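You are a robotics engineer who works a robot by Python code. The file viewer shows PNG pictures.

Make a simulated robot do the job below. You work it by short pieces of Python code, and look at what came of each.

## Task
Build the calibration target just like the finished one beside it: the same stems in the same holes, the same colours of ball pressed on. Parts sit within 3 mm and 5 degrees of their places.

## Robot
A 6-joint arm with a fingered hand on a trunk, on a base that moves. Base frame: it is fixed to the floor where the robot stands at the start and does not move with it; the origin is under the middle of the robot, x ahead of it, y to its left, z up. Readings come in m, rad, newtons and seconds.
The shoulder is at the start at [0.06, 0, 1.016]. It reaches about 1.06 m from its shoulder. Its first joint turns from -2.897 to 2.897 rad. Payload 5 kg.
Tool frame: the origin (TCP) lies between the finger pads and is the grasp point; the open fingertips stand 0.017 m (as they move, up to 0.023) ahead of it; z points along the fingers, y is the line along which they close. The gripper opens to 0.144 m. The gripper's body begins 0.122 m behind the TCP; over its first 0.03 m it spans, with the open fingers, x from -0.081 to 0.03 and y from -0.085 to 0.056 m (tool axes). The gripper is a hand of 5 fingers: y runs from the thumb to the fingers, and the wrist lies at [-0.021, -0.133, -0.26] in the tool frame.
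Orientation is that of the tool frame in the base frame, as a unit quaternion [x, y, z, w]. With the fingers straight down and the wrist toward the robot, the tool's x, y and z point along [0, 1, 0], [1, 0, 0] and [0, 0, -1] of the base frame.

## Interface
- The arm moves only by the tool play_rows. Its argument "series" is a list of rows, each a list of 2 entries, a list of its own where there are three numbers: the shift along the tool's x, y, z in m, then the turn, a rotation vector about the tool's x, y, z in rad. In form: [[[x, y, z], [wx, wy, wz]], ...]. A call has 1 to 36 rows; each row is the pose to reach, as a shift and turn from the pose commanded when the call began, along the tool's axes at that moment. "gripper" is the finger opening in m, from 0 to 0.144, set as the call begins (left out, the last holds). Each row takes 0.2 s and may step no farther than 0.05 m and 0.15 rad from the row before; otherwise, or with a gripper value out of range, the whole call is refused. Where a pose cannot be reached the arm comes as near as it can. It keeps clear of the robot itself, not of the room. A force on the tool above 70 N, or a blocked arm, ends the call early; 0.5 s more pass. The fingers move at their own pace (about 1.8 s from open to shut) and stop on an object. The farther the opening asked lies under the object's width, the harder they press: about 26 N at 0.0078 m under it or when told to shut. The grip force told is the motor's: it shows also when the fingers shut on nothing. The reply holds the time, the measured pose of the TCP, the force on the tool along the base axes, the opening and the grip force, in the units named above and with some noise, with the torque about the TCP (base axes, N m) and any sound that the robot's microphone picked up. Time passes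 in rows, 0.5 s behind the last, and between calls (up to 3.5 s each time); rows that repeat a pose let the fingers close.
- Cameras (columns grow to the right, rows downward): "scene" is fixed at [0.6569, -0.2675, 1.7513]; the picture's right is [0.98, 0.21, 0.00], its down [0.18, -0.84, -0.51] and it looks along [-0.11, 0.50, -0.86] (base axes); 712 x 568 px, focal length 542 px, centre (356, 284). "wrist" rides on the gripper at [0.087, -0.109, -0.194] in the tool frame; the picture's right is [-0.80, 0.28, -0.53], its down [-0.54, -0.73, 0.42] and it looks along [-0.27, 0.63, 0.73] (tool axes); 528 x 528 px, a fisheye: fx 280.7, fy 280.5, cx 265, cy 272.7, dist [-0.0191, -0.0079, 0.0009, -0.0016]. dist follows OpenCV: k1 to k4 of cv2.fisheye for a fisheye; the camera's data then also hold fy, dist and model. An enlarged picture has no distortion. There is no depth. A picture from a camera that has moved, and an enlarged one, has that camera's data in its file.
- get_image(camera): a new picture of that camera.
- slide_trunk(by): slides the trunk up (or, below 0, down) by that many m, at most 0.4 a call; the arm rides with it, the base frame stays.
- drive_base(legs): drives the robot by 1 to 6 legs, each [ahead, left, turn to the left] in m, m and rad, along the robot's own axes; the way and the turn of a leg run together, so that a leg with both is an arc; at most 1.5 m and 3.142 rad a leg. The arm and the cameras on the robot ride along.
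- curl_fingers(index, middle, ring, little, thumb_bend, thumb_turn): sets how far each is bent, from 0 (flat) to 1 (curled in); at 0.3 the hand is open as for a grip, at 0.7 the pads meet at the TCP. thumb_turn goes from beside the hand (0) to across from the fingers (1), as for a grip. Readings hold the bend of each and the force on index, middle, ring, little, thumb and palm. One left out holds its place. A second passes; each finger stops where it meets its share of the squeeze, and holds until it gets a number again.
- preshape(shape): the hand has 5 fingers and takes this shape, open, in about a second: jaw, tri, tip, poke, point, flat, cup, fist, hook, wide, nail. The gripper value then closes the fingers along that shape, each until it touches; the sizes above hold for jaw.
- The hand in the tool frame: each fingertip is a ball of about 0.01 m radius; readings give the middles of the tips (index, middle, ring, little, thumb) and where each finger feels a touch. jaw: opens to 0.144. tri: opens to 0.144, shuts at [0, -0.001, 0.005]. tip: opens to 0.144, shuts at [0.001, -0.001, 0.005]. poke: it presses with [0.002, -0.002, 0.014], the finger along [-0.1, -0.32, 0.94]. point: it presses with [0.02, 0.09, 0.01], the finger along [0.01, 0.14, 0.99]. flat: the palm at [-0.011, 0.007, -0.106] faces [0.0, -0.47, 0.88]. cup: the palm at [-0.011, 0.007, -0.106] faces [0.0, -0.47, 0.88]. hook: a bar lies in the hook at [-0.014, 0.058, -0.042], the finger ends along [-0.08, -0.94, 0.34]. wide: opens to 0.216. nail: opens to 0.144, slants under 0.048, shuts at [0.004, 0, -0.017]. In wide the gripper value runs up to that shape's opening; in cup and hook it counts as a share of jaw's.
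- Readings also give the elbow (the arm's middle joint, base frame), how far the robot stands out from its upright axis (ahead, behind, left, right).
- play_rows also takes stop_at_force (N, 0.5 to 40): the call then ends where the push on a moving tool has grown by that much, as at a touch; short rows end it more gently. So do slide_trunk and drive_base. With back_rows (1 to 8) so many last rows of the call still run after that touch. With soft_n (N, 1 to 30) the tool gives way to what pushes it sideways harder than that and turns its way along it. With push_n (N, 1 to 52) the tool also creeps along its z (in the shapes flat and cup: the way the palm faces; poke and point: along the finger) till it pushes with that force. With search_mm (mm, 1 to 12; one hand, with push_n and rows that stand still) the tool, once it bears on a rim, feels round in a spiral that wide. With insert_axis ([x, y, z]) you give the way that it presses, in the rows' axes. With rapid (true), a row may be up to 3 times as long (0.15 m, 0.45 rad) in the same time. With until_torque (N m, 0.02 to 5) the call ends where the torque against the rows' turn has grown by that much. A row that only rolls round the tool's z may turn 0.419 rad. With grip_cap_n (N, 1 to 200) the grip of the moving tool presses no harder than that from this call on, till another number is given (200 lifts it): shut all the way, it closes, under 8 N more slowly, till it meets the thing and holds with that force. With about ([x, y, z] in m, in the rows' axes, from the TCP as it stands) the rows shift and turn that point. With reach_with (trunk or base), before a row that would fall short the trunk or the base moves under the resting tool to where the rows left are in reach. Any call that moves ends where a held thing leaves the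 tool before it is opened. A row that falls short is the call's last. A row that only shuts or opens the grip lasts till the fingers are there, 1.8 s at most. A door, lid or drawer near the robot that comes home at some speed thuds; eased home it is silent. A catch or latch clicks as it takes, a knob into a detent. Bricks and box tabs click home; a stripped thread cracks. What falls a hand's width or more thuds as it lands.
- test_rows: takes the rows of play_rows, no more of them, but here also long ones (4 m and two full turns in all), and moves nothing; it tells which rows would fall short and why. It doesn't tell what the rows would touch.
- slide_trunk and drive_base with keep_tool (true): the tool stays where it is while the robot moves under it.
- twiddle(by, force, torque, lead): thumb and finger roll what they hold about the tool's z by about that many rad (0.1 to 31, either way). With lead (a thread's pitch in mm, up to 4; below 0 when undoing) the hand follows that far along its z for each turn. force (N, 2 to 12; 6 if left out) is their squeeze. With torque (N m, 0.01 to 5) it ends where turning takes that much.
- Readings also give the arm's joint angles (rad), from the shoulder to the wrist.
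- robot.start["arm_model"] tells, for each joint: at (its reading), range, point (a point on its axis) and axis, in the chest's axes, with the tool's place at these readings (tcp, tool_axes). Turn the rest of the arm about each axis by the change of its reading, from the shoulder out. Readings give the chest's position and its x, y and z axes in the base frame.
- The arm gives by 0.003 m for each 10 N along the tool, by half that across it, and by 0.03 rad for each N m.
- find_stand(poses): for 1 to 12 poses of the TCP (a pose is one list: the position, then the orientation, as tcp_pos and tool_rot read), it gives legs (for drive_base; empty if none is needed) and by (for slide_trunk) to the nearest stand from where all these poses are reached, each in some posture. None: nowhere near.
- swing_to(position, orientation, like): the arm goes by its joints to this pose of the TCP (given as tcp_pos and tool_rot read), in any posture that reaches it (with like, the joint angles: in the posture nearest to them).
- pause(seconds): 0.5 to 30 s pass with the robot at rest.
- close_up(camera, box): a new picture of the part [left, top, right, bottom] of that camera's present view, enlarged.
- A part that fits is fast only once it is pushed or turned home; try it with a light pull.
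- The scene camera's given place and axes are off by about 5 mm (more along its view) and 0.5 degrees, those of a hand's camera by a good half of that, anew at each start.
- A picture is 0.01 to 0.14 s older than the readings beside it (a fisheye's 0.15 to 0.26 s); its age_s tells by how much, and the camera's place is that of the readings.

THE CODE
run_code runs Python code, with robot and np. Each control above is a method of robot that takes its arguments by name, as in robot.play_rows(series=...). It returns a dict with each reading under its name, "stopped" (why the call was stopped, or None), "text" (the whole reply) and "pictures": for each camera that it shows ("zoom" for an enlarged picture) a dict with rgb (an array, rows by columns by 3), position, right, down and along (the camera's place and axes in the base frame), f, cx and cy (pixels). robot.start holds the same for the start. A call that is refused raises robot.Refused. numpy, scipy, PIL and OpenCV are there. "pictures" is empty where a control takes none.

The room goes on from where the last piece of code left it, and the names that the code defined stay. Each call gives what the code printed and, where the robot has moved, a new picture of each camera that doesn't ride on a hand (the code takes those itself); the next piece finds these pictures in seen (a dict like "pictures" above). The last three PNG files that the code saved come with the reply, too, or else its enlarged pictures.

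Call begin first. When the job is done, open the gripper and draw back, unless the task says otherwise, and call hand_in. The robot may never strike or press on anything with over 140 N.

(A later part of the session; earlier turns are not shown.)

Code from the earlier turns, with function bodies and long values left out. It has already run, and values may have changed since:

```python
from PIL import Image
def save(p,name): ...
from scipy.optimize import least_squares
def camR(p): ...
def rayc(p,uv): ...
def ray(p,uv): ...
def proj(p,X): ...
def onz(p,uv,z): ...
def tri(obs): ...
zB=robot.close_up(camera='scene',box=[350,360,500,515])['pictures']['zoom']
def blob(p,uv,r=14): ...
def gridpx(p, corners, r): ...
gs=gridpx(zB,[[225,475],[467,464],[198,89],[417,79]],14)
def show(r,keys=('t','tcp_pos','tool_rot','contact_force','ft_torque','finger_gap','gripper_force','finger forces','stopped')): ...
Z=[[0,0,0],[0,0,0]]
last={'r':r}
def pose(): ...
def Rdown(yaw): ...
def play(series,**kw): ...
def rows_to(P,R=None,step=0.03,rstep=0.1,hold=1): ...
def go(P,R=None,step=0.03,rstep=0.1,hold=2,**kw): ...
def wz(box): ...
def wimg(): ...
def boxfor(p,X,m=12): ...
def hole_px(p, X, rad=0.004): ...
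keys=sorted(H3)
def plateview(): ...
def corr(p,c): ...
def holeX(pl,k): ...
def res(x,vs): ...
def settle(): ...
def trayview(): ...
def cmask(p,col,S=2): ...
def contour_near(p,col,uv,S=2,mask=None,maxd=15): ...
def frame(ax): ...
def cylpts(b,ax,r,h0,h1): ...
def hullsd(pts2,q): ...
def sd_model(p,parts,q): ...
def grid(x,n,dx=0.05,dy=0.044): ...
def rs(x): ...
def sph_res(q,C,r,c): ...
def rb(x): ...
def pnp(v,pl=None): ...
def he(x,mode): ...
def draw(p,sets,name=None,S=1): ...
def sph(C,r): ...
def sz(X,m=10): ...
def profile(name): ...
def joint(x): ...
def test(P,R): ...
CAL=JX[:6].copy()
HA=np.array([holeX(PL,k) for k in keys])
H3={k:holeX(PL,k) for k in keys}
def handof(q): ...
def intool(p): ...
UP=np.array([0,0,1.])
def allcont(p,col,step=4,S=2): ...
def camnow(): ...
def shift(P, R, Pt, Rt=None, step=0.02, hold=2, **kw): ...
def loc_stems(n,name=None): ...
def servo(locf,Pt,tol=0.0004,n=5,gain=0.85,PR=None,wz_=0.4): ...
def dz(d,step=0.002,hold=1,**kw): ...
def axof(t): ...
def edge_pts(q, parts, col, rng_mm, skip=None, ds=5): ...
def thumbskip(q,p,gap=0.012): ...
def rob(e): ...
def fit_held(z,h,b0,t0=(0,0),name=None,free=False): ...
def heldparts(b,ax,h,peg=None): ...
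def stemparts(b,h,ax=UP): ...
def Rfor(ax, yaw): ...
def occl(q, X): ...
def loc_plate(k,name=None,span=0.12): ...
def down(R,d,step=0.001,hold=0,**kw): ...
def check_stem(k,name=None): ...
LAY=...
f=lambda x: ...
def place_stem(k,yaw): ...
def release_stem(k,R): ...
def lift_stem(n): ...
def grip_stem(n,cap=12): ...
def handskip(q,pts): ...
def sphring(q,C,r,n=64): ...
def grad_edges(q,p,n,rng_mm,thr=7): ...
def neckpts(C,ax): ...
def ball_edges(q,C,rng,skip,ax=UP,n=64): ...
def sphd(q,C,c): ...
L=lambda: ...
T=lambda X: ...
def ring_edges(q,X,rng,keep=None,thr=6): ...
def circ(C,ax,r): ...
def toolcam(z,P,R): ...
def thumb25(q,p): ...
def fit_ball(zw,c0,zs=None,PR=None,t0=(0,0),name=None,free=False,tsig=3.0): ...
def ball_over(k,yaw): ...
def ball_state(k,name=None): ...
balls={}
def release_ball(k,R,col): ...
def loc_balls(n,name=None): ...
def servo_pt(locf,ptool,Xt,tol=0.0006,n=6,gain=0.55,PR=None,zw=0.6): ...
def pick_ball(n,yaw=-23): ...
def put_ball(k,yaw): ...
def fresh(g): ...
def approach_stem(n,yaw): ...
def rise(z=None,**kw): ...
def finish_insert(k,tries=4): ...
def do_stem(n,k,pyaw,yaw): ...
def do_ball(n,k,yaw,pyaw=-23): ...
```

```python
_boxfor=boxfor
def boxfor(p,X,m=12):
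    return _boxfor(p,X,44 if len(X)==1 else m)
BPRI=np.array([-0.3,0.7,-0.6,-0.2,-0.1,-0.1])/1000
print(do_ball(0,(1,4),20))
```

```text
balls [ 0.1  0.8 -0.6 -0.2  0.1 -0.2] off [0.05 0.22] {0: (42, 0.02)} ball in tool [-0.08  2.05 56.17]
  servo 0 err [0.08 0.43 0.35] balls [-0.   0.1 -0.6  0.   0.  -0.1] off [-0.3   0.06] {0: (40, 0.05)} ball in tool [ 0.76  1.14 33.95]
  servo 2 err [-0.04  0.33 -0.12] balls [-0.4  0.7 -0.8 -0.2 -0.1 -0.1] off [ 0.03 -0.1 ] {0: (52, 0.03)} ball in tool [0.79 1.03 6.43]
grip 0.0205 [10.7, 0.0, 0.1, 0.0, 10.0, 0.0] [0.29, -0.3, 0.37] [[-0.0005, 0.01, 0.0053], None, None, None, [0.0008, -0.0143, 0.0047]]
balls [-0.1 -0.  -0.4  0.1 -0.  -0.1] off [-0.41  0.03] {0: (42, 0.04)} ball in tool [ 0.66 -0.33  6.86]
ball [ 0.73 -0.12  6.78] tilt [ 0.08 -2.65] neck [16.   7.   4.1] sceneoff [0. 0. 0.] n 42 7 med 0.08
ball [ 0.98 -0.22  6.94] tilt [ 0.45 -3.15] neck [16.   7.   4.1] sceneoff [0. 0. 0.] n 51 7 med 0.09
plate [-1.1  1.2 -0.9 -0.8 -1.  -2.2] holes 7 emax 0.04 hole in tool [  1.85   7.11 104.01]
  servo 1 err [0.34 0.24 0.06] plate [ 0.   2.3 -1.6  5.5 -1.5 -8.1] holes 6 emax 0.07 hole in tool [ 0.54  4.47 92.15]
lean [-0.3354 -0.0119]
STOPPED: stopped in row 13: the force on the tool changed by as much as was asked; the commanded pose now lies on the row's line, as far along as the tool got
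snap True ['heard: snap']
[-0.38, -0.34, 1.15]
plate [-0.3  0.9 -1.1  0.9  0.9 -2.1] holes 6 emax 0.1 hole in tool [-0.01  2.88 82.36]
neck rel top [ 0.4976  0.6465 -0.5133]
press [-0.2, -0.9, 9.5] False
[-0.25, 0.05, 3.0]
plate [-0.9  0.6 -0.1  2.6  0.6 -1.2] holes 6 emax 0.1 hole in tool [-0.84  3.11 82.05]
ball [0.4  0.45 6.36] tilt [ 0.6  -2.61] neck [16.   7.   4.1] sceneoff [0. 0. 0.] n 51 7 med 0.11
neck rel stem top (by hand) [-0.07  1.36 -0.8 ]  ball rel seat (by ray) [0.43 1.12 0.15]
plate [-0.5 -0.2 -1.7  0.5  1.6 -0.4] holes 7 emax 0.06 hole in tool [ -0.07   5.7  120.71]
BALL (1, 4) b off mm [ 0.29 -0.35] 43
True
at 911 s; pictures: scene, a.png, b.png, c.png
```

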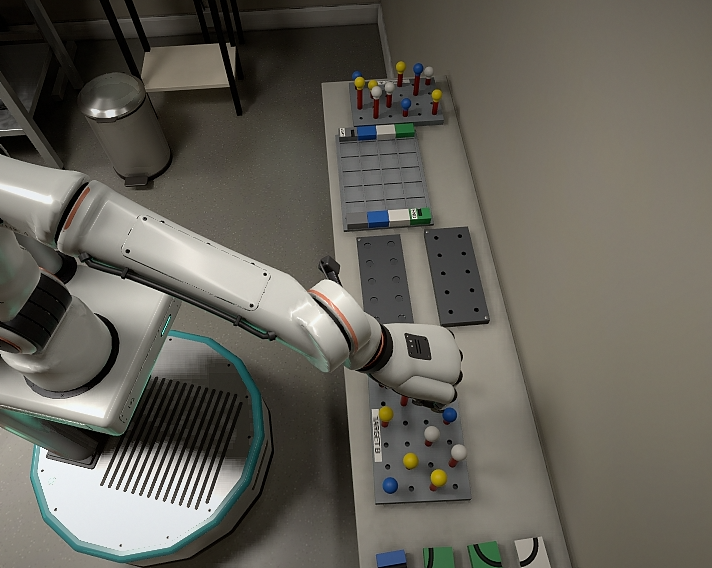

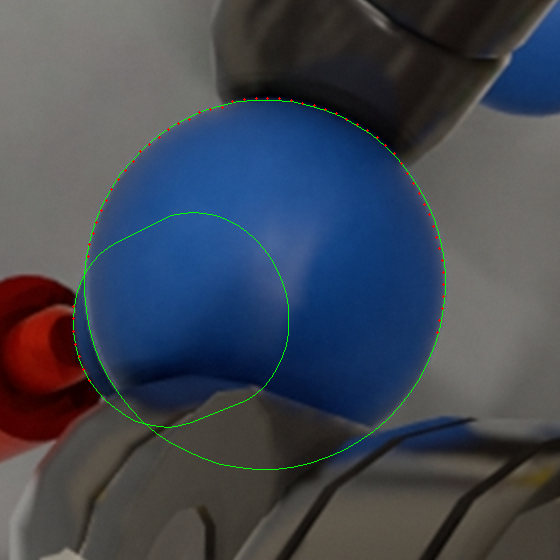

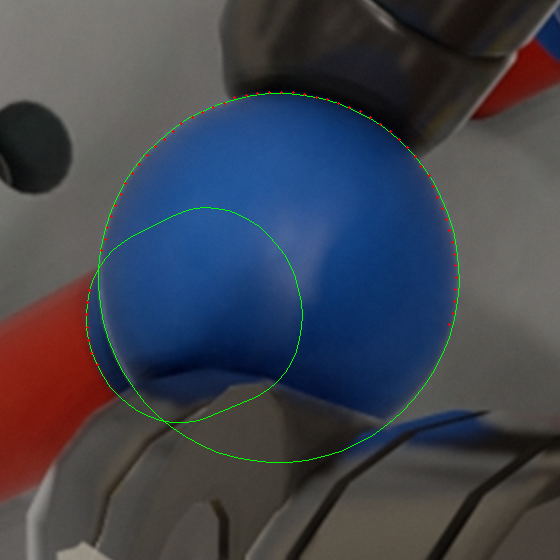

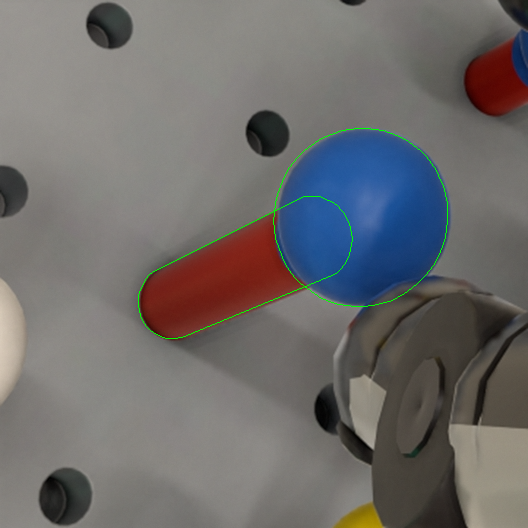

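```python
rise(1.0); go([0.50,-0.13,1.0],Rdown(15)); go([0.50,-0.14,0.93],Rdown(15),hold=3); settle()
def model():
    s=[]
    for k_,(h,c) in LAY.items(): s+=[(cylpts(H3[k_],UP,0.0062,0,h),'lime'),(sph(H3[k_]+UP*(h+0.016),0.0125),{'b':'cyan','y':'orange','w':'magenta'}[c])]
    return s
def refit(q0,rad=0.0042):
    obs={}
    for kk in keys:
        if kk in LAY: continue
        h=hole_px(q0,H3[kk],rad)
        if h is not None and 0.75<h[1]<1.3: obs[kk]=h[0]
    X=np.array([H3[a] for a in obs]); U=np.array(list(obs.values()))
    s=least_squares(lambda y:np.r_[(proj(corr(q0,y),X)-U).ravel()/0.15,y/0.004],np.zeros(6),x_scale=0.001,loss='soft_l1'); print(len(obs),s.x*1000); return corr(q0,s.x)
p=camnow(); z=wz(_boxfor(p,np.r_[HA,[H3[k_]+UP*(h+0.025) for k_,(h,c) in LAY.items()]],10)); qw=refit(corr(z,CAL)); draw(qw,model(),'a.png',2)
zB2=robot.close_up(camera='scene',box=[350,360,500,515])['pictures']['zoom']
# scene camera tied to the plate by the first picture of the empty plate
X=np.array([H3[a] for a in gs]); U=np.array(list(gs.values()))
s=least_squares(lambda y:np.r_[(proj(corr(zB,y),X)-U).ravel()/0.15,y/0.008],np.zeros(6),x_scale=0.001); qs=corr(zB2,s.x)
draw(qs,model(),'b.png',2)
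for k_,(h,c) in LAY.items():
    C=H3[k_]+UP*(h+0.016); o=np.zeros(3); no=lambda q,p:np.zeros(len(p),bool)
    for rng in(1.5,0.6):
        e1=ball_edges(qw,C+o,rng*0.7,no); e2=ball_edges(qs,C+o,rng*0.3,no)
        o=least_squares(lambda o:np.r_[rob(sphd(qw,C+o,e1)/0.1),rob(sphd(qs,C+o,e2)/0.1)],o,x_scale=0.001).x
    print(k_,h,c,balls[k_],(o*1000).round(1),len(e1),len(e2))
```

```text
5 [ 1.6937  1.5347 -0.598   0.9725 -0.7118 -0.152 ]
(0, 0) 0.02 b b [-0.2 -0.1  0.1] 48 63
(0, 3) 0.04 y y [-0.1 -0.   0.3] 49 47
(0, 5) 0.02 w w [0.3 0.2 0.2] 39 42
(1, 1) 0.02 y y [-0.3 -0.2  0.2] 42 54
(1, 4) 0.06 b b [ 0.1 -0.2  0.2] 50 47
(2, 0) 0.06 y y [-0.4  0.2  0.1] 49 57
(2, 2) 0.04 w w [-0.4  0.2  0.3] 43 48
(3, 1) 0.06 w w [-0.4  0.2  0.3] 46 49
(3, 3) 0.02 b b [-0.2 -0.1  0.2] 49 48
(3, 5) 0.04 y y [0.3 0.2 0.2] 49 46
at 917 s; pictures: scene, a.png, b.png
```

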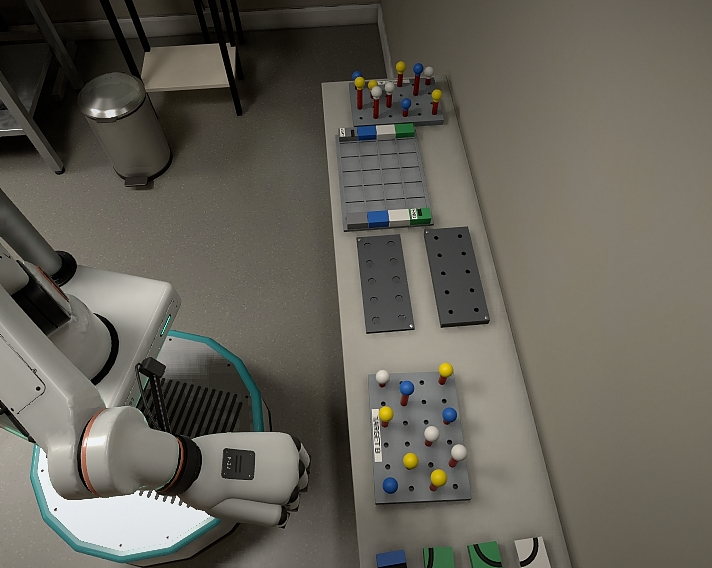

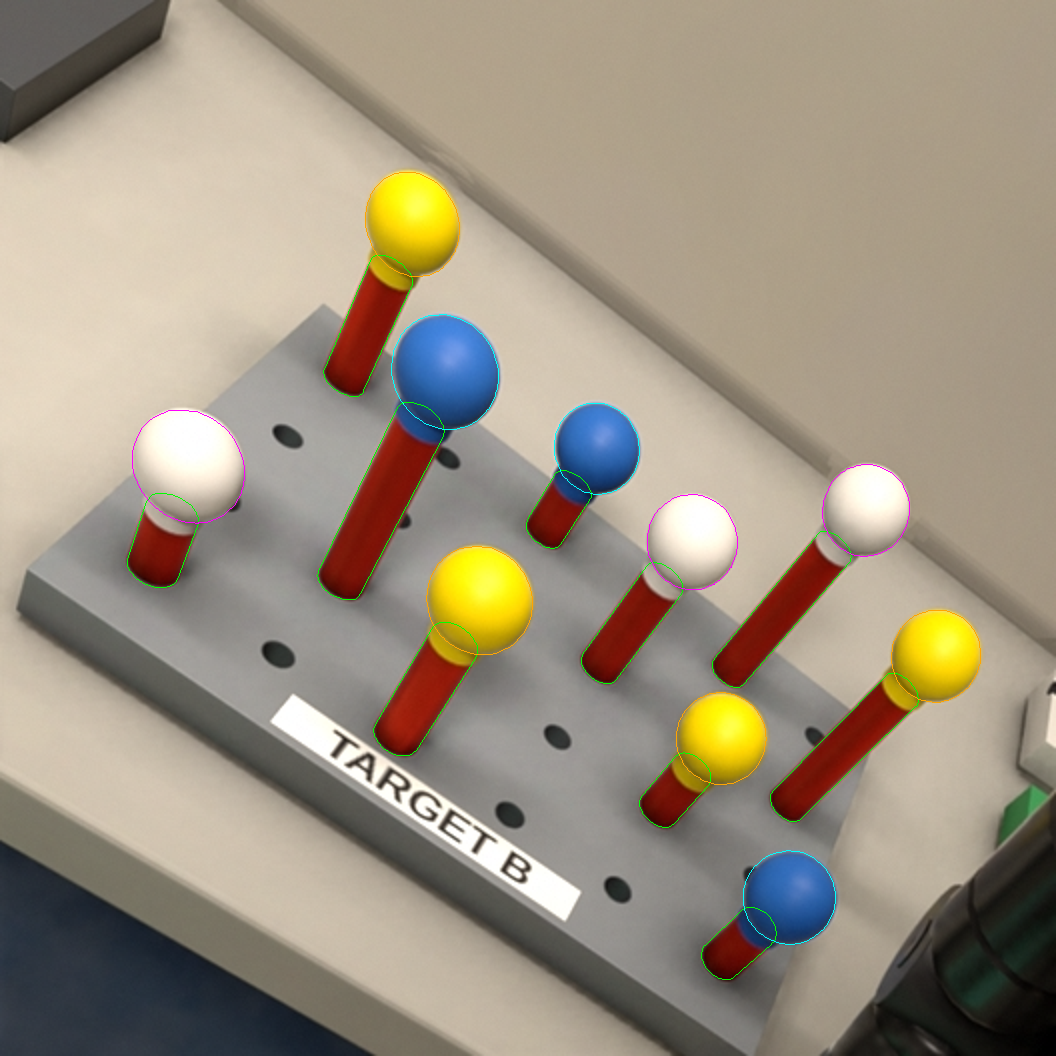

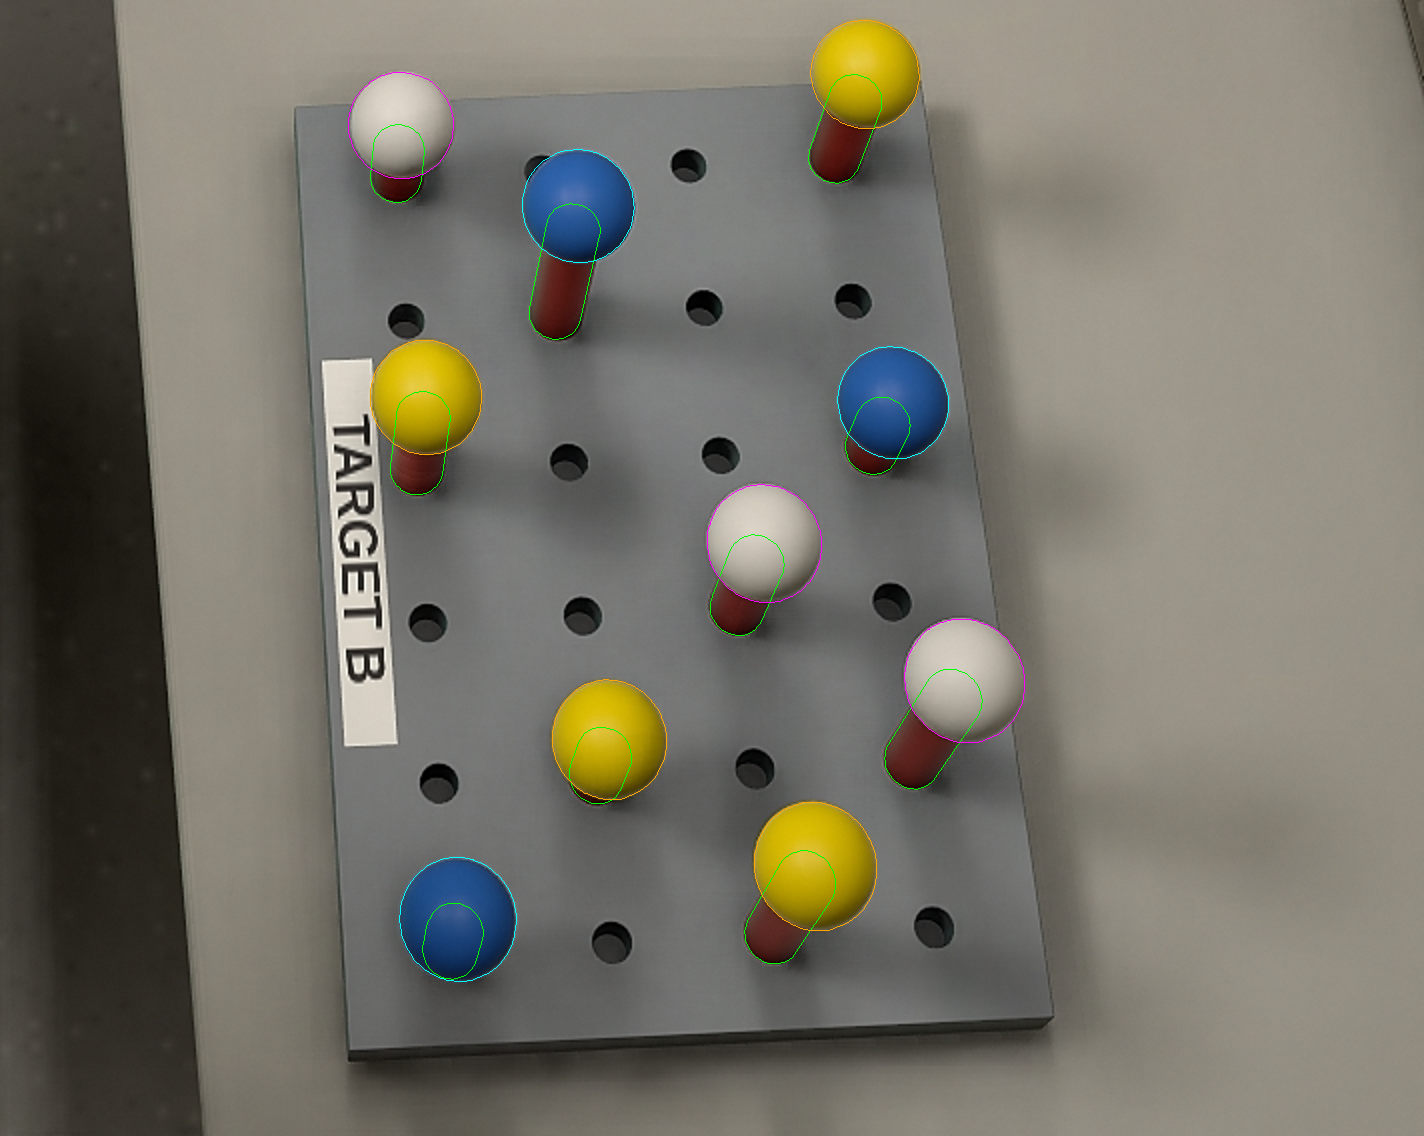

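```python
go([0.50,-0.10,1.07],Rdown(0)); last['r']=robot.preshape(shape='jaw'); r=play([Z]*3,gripper=0.144); show(r)
a=robot.close_up(camera='scene',box=[335,45,465,145])['pictures']['zoom']; b_=robot.close_up(camera='scene',box=[350,355,500,515])['pictures']['zoom']
Image.fromarray(np.hstack([a['rgb'],b_['rgb']])).save('a.png')
```

```text
{'t': 920.6, 'tcp_pos': [0.501, -0.1001, 1.0705], 'tool_rot': [0.706, 0.708, -0.002, 0.0], 'contact_force': [0.5, -0.7, 0.0], 'ft_torque': [-0.02, -0.03, 0.0], 'finger_gap': 0.1366, 'gripper_force': 0.1, 'finger forces': [0.0, 0.0, 0.0, 0.1, 0.1, 0.0], 'stopped': None}
at 921 s; pictures: scene, a.png
```

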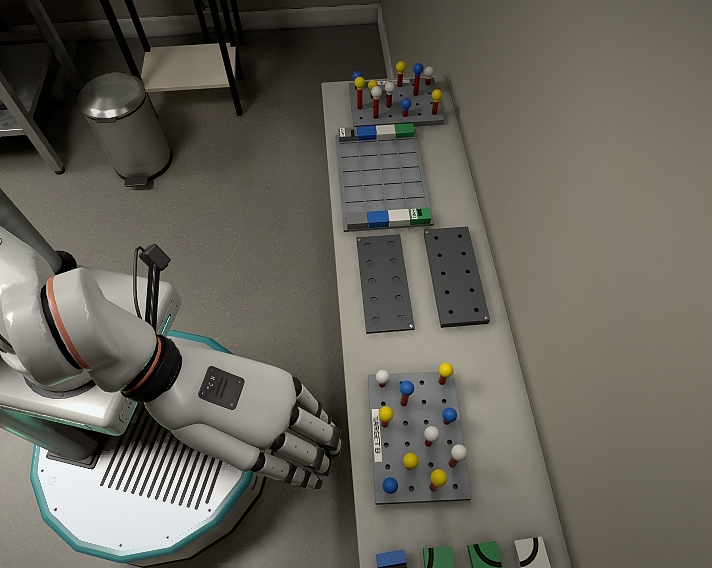

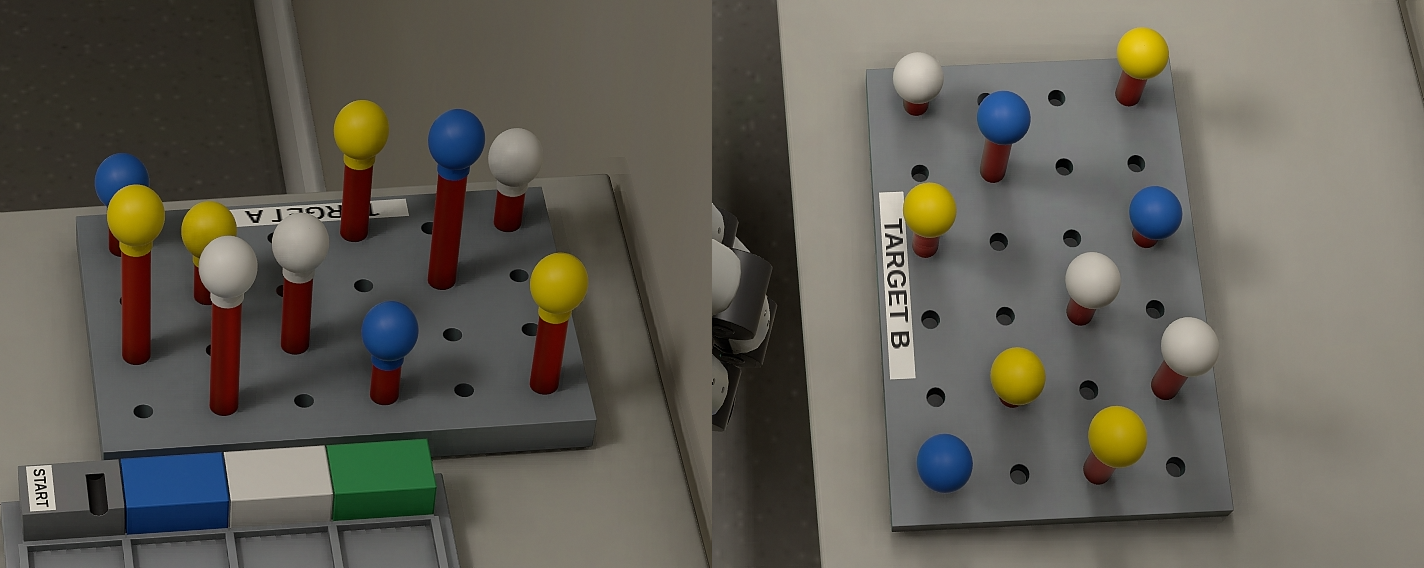

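Request:
hand_in()

```text
Handed in.
```

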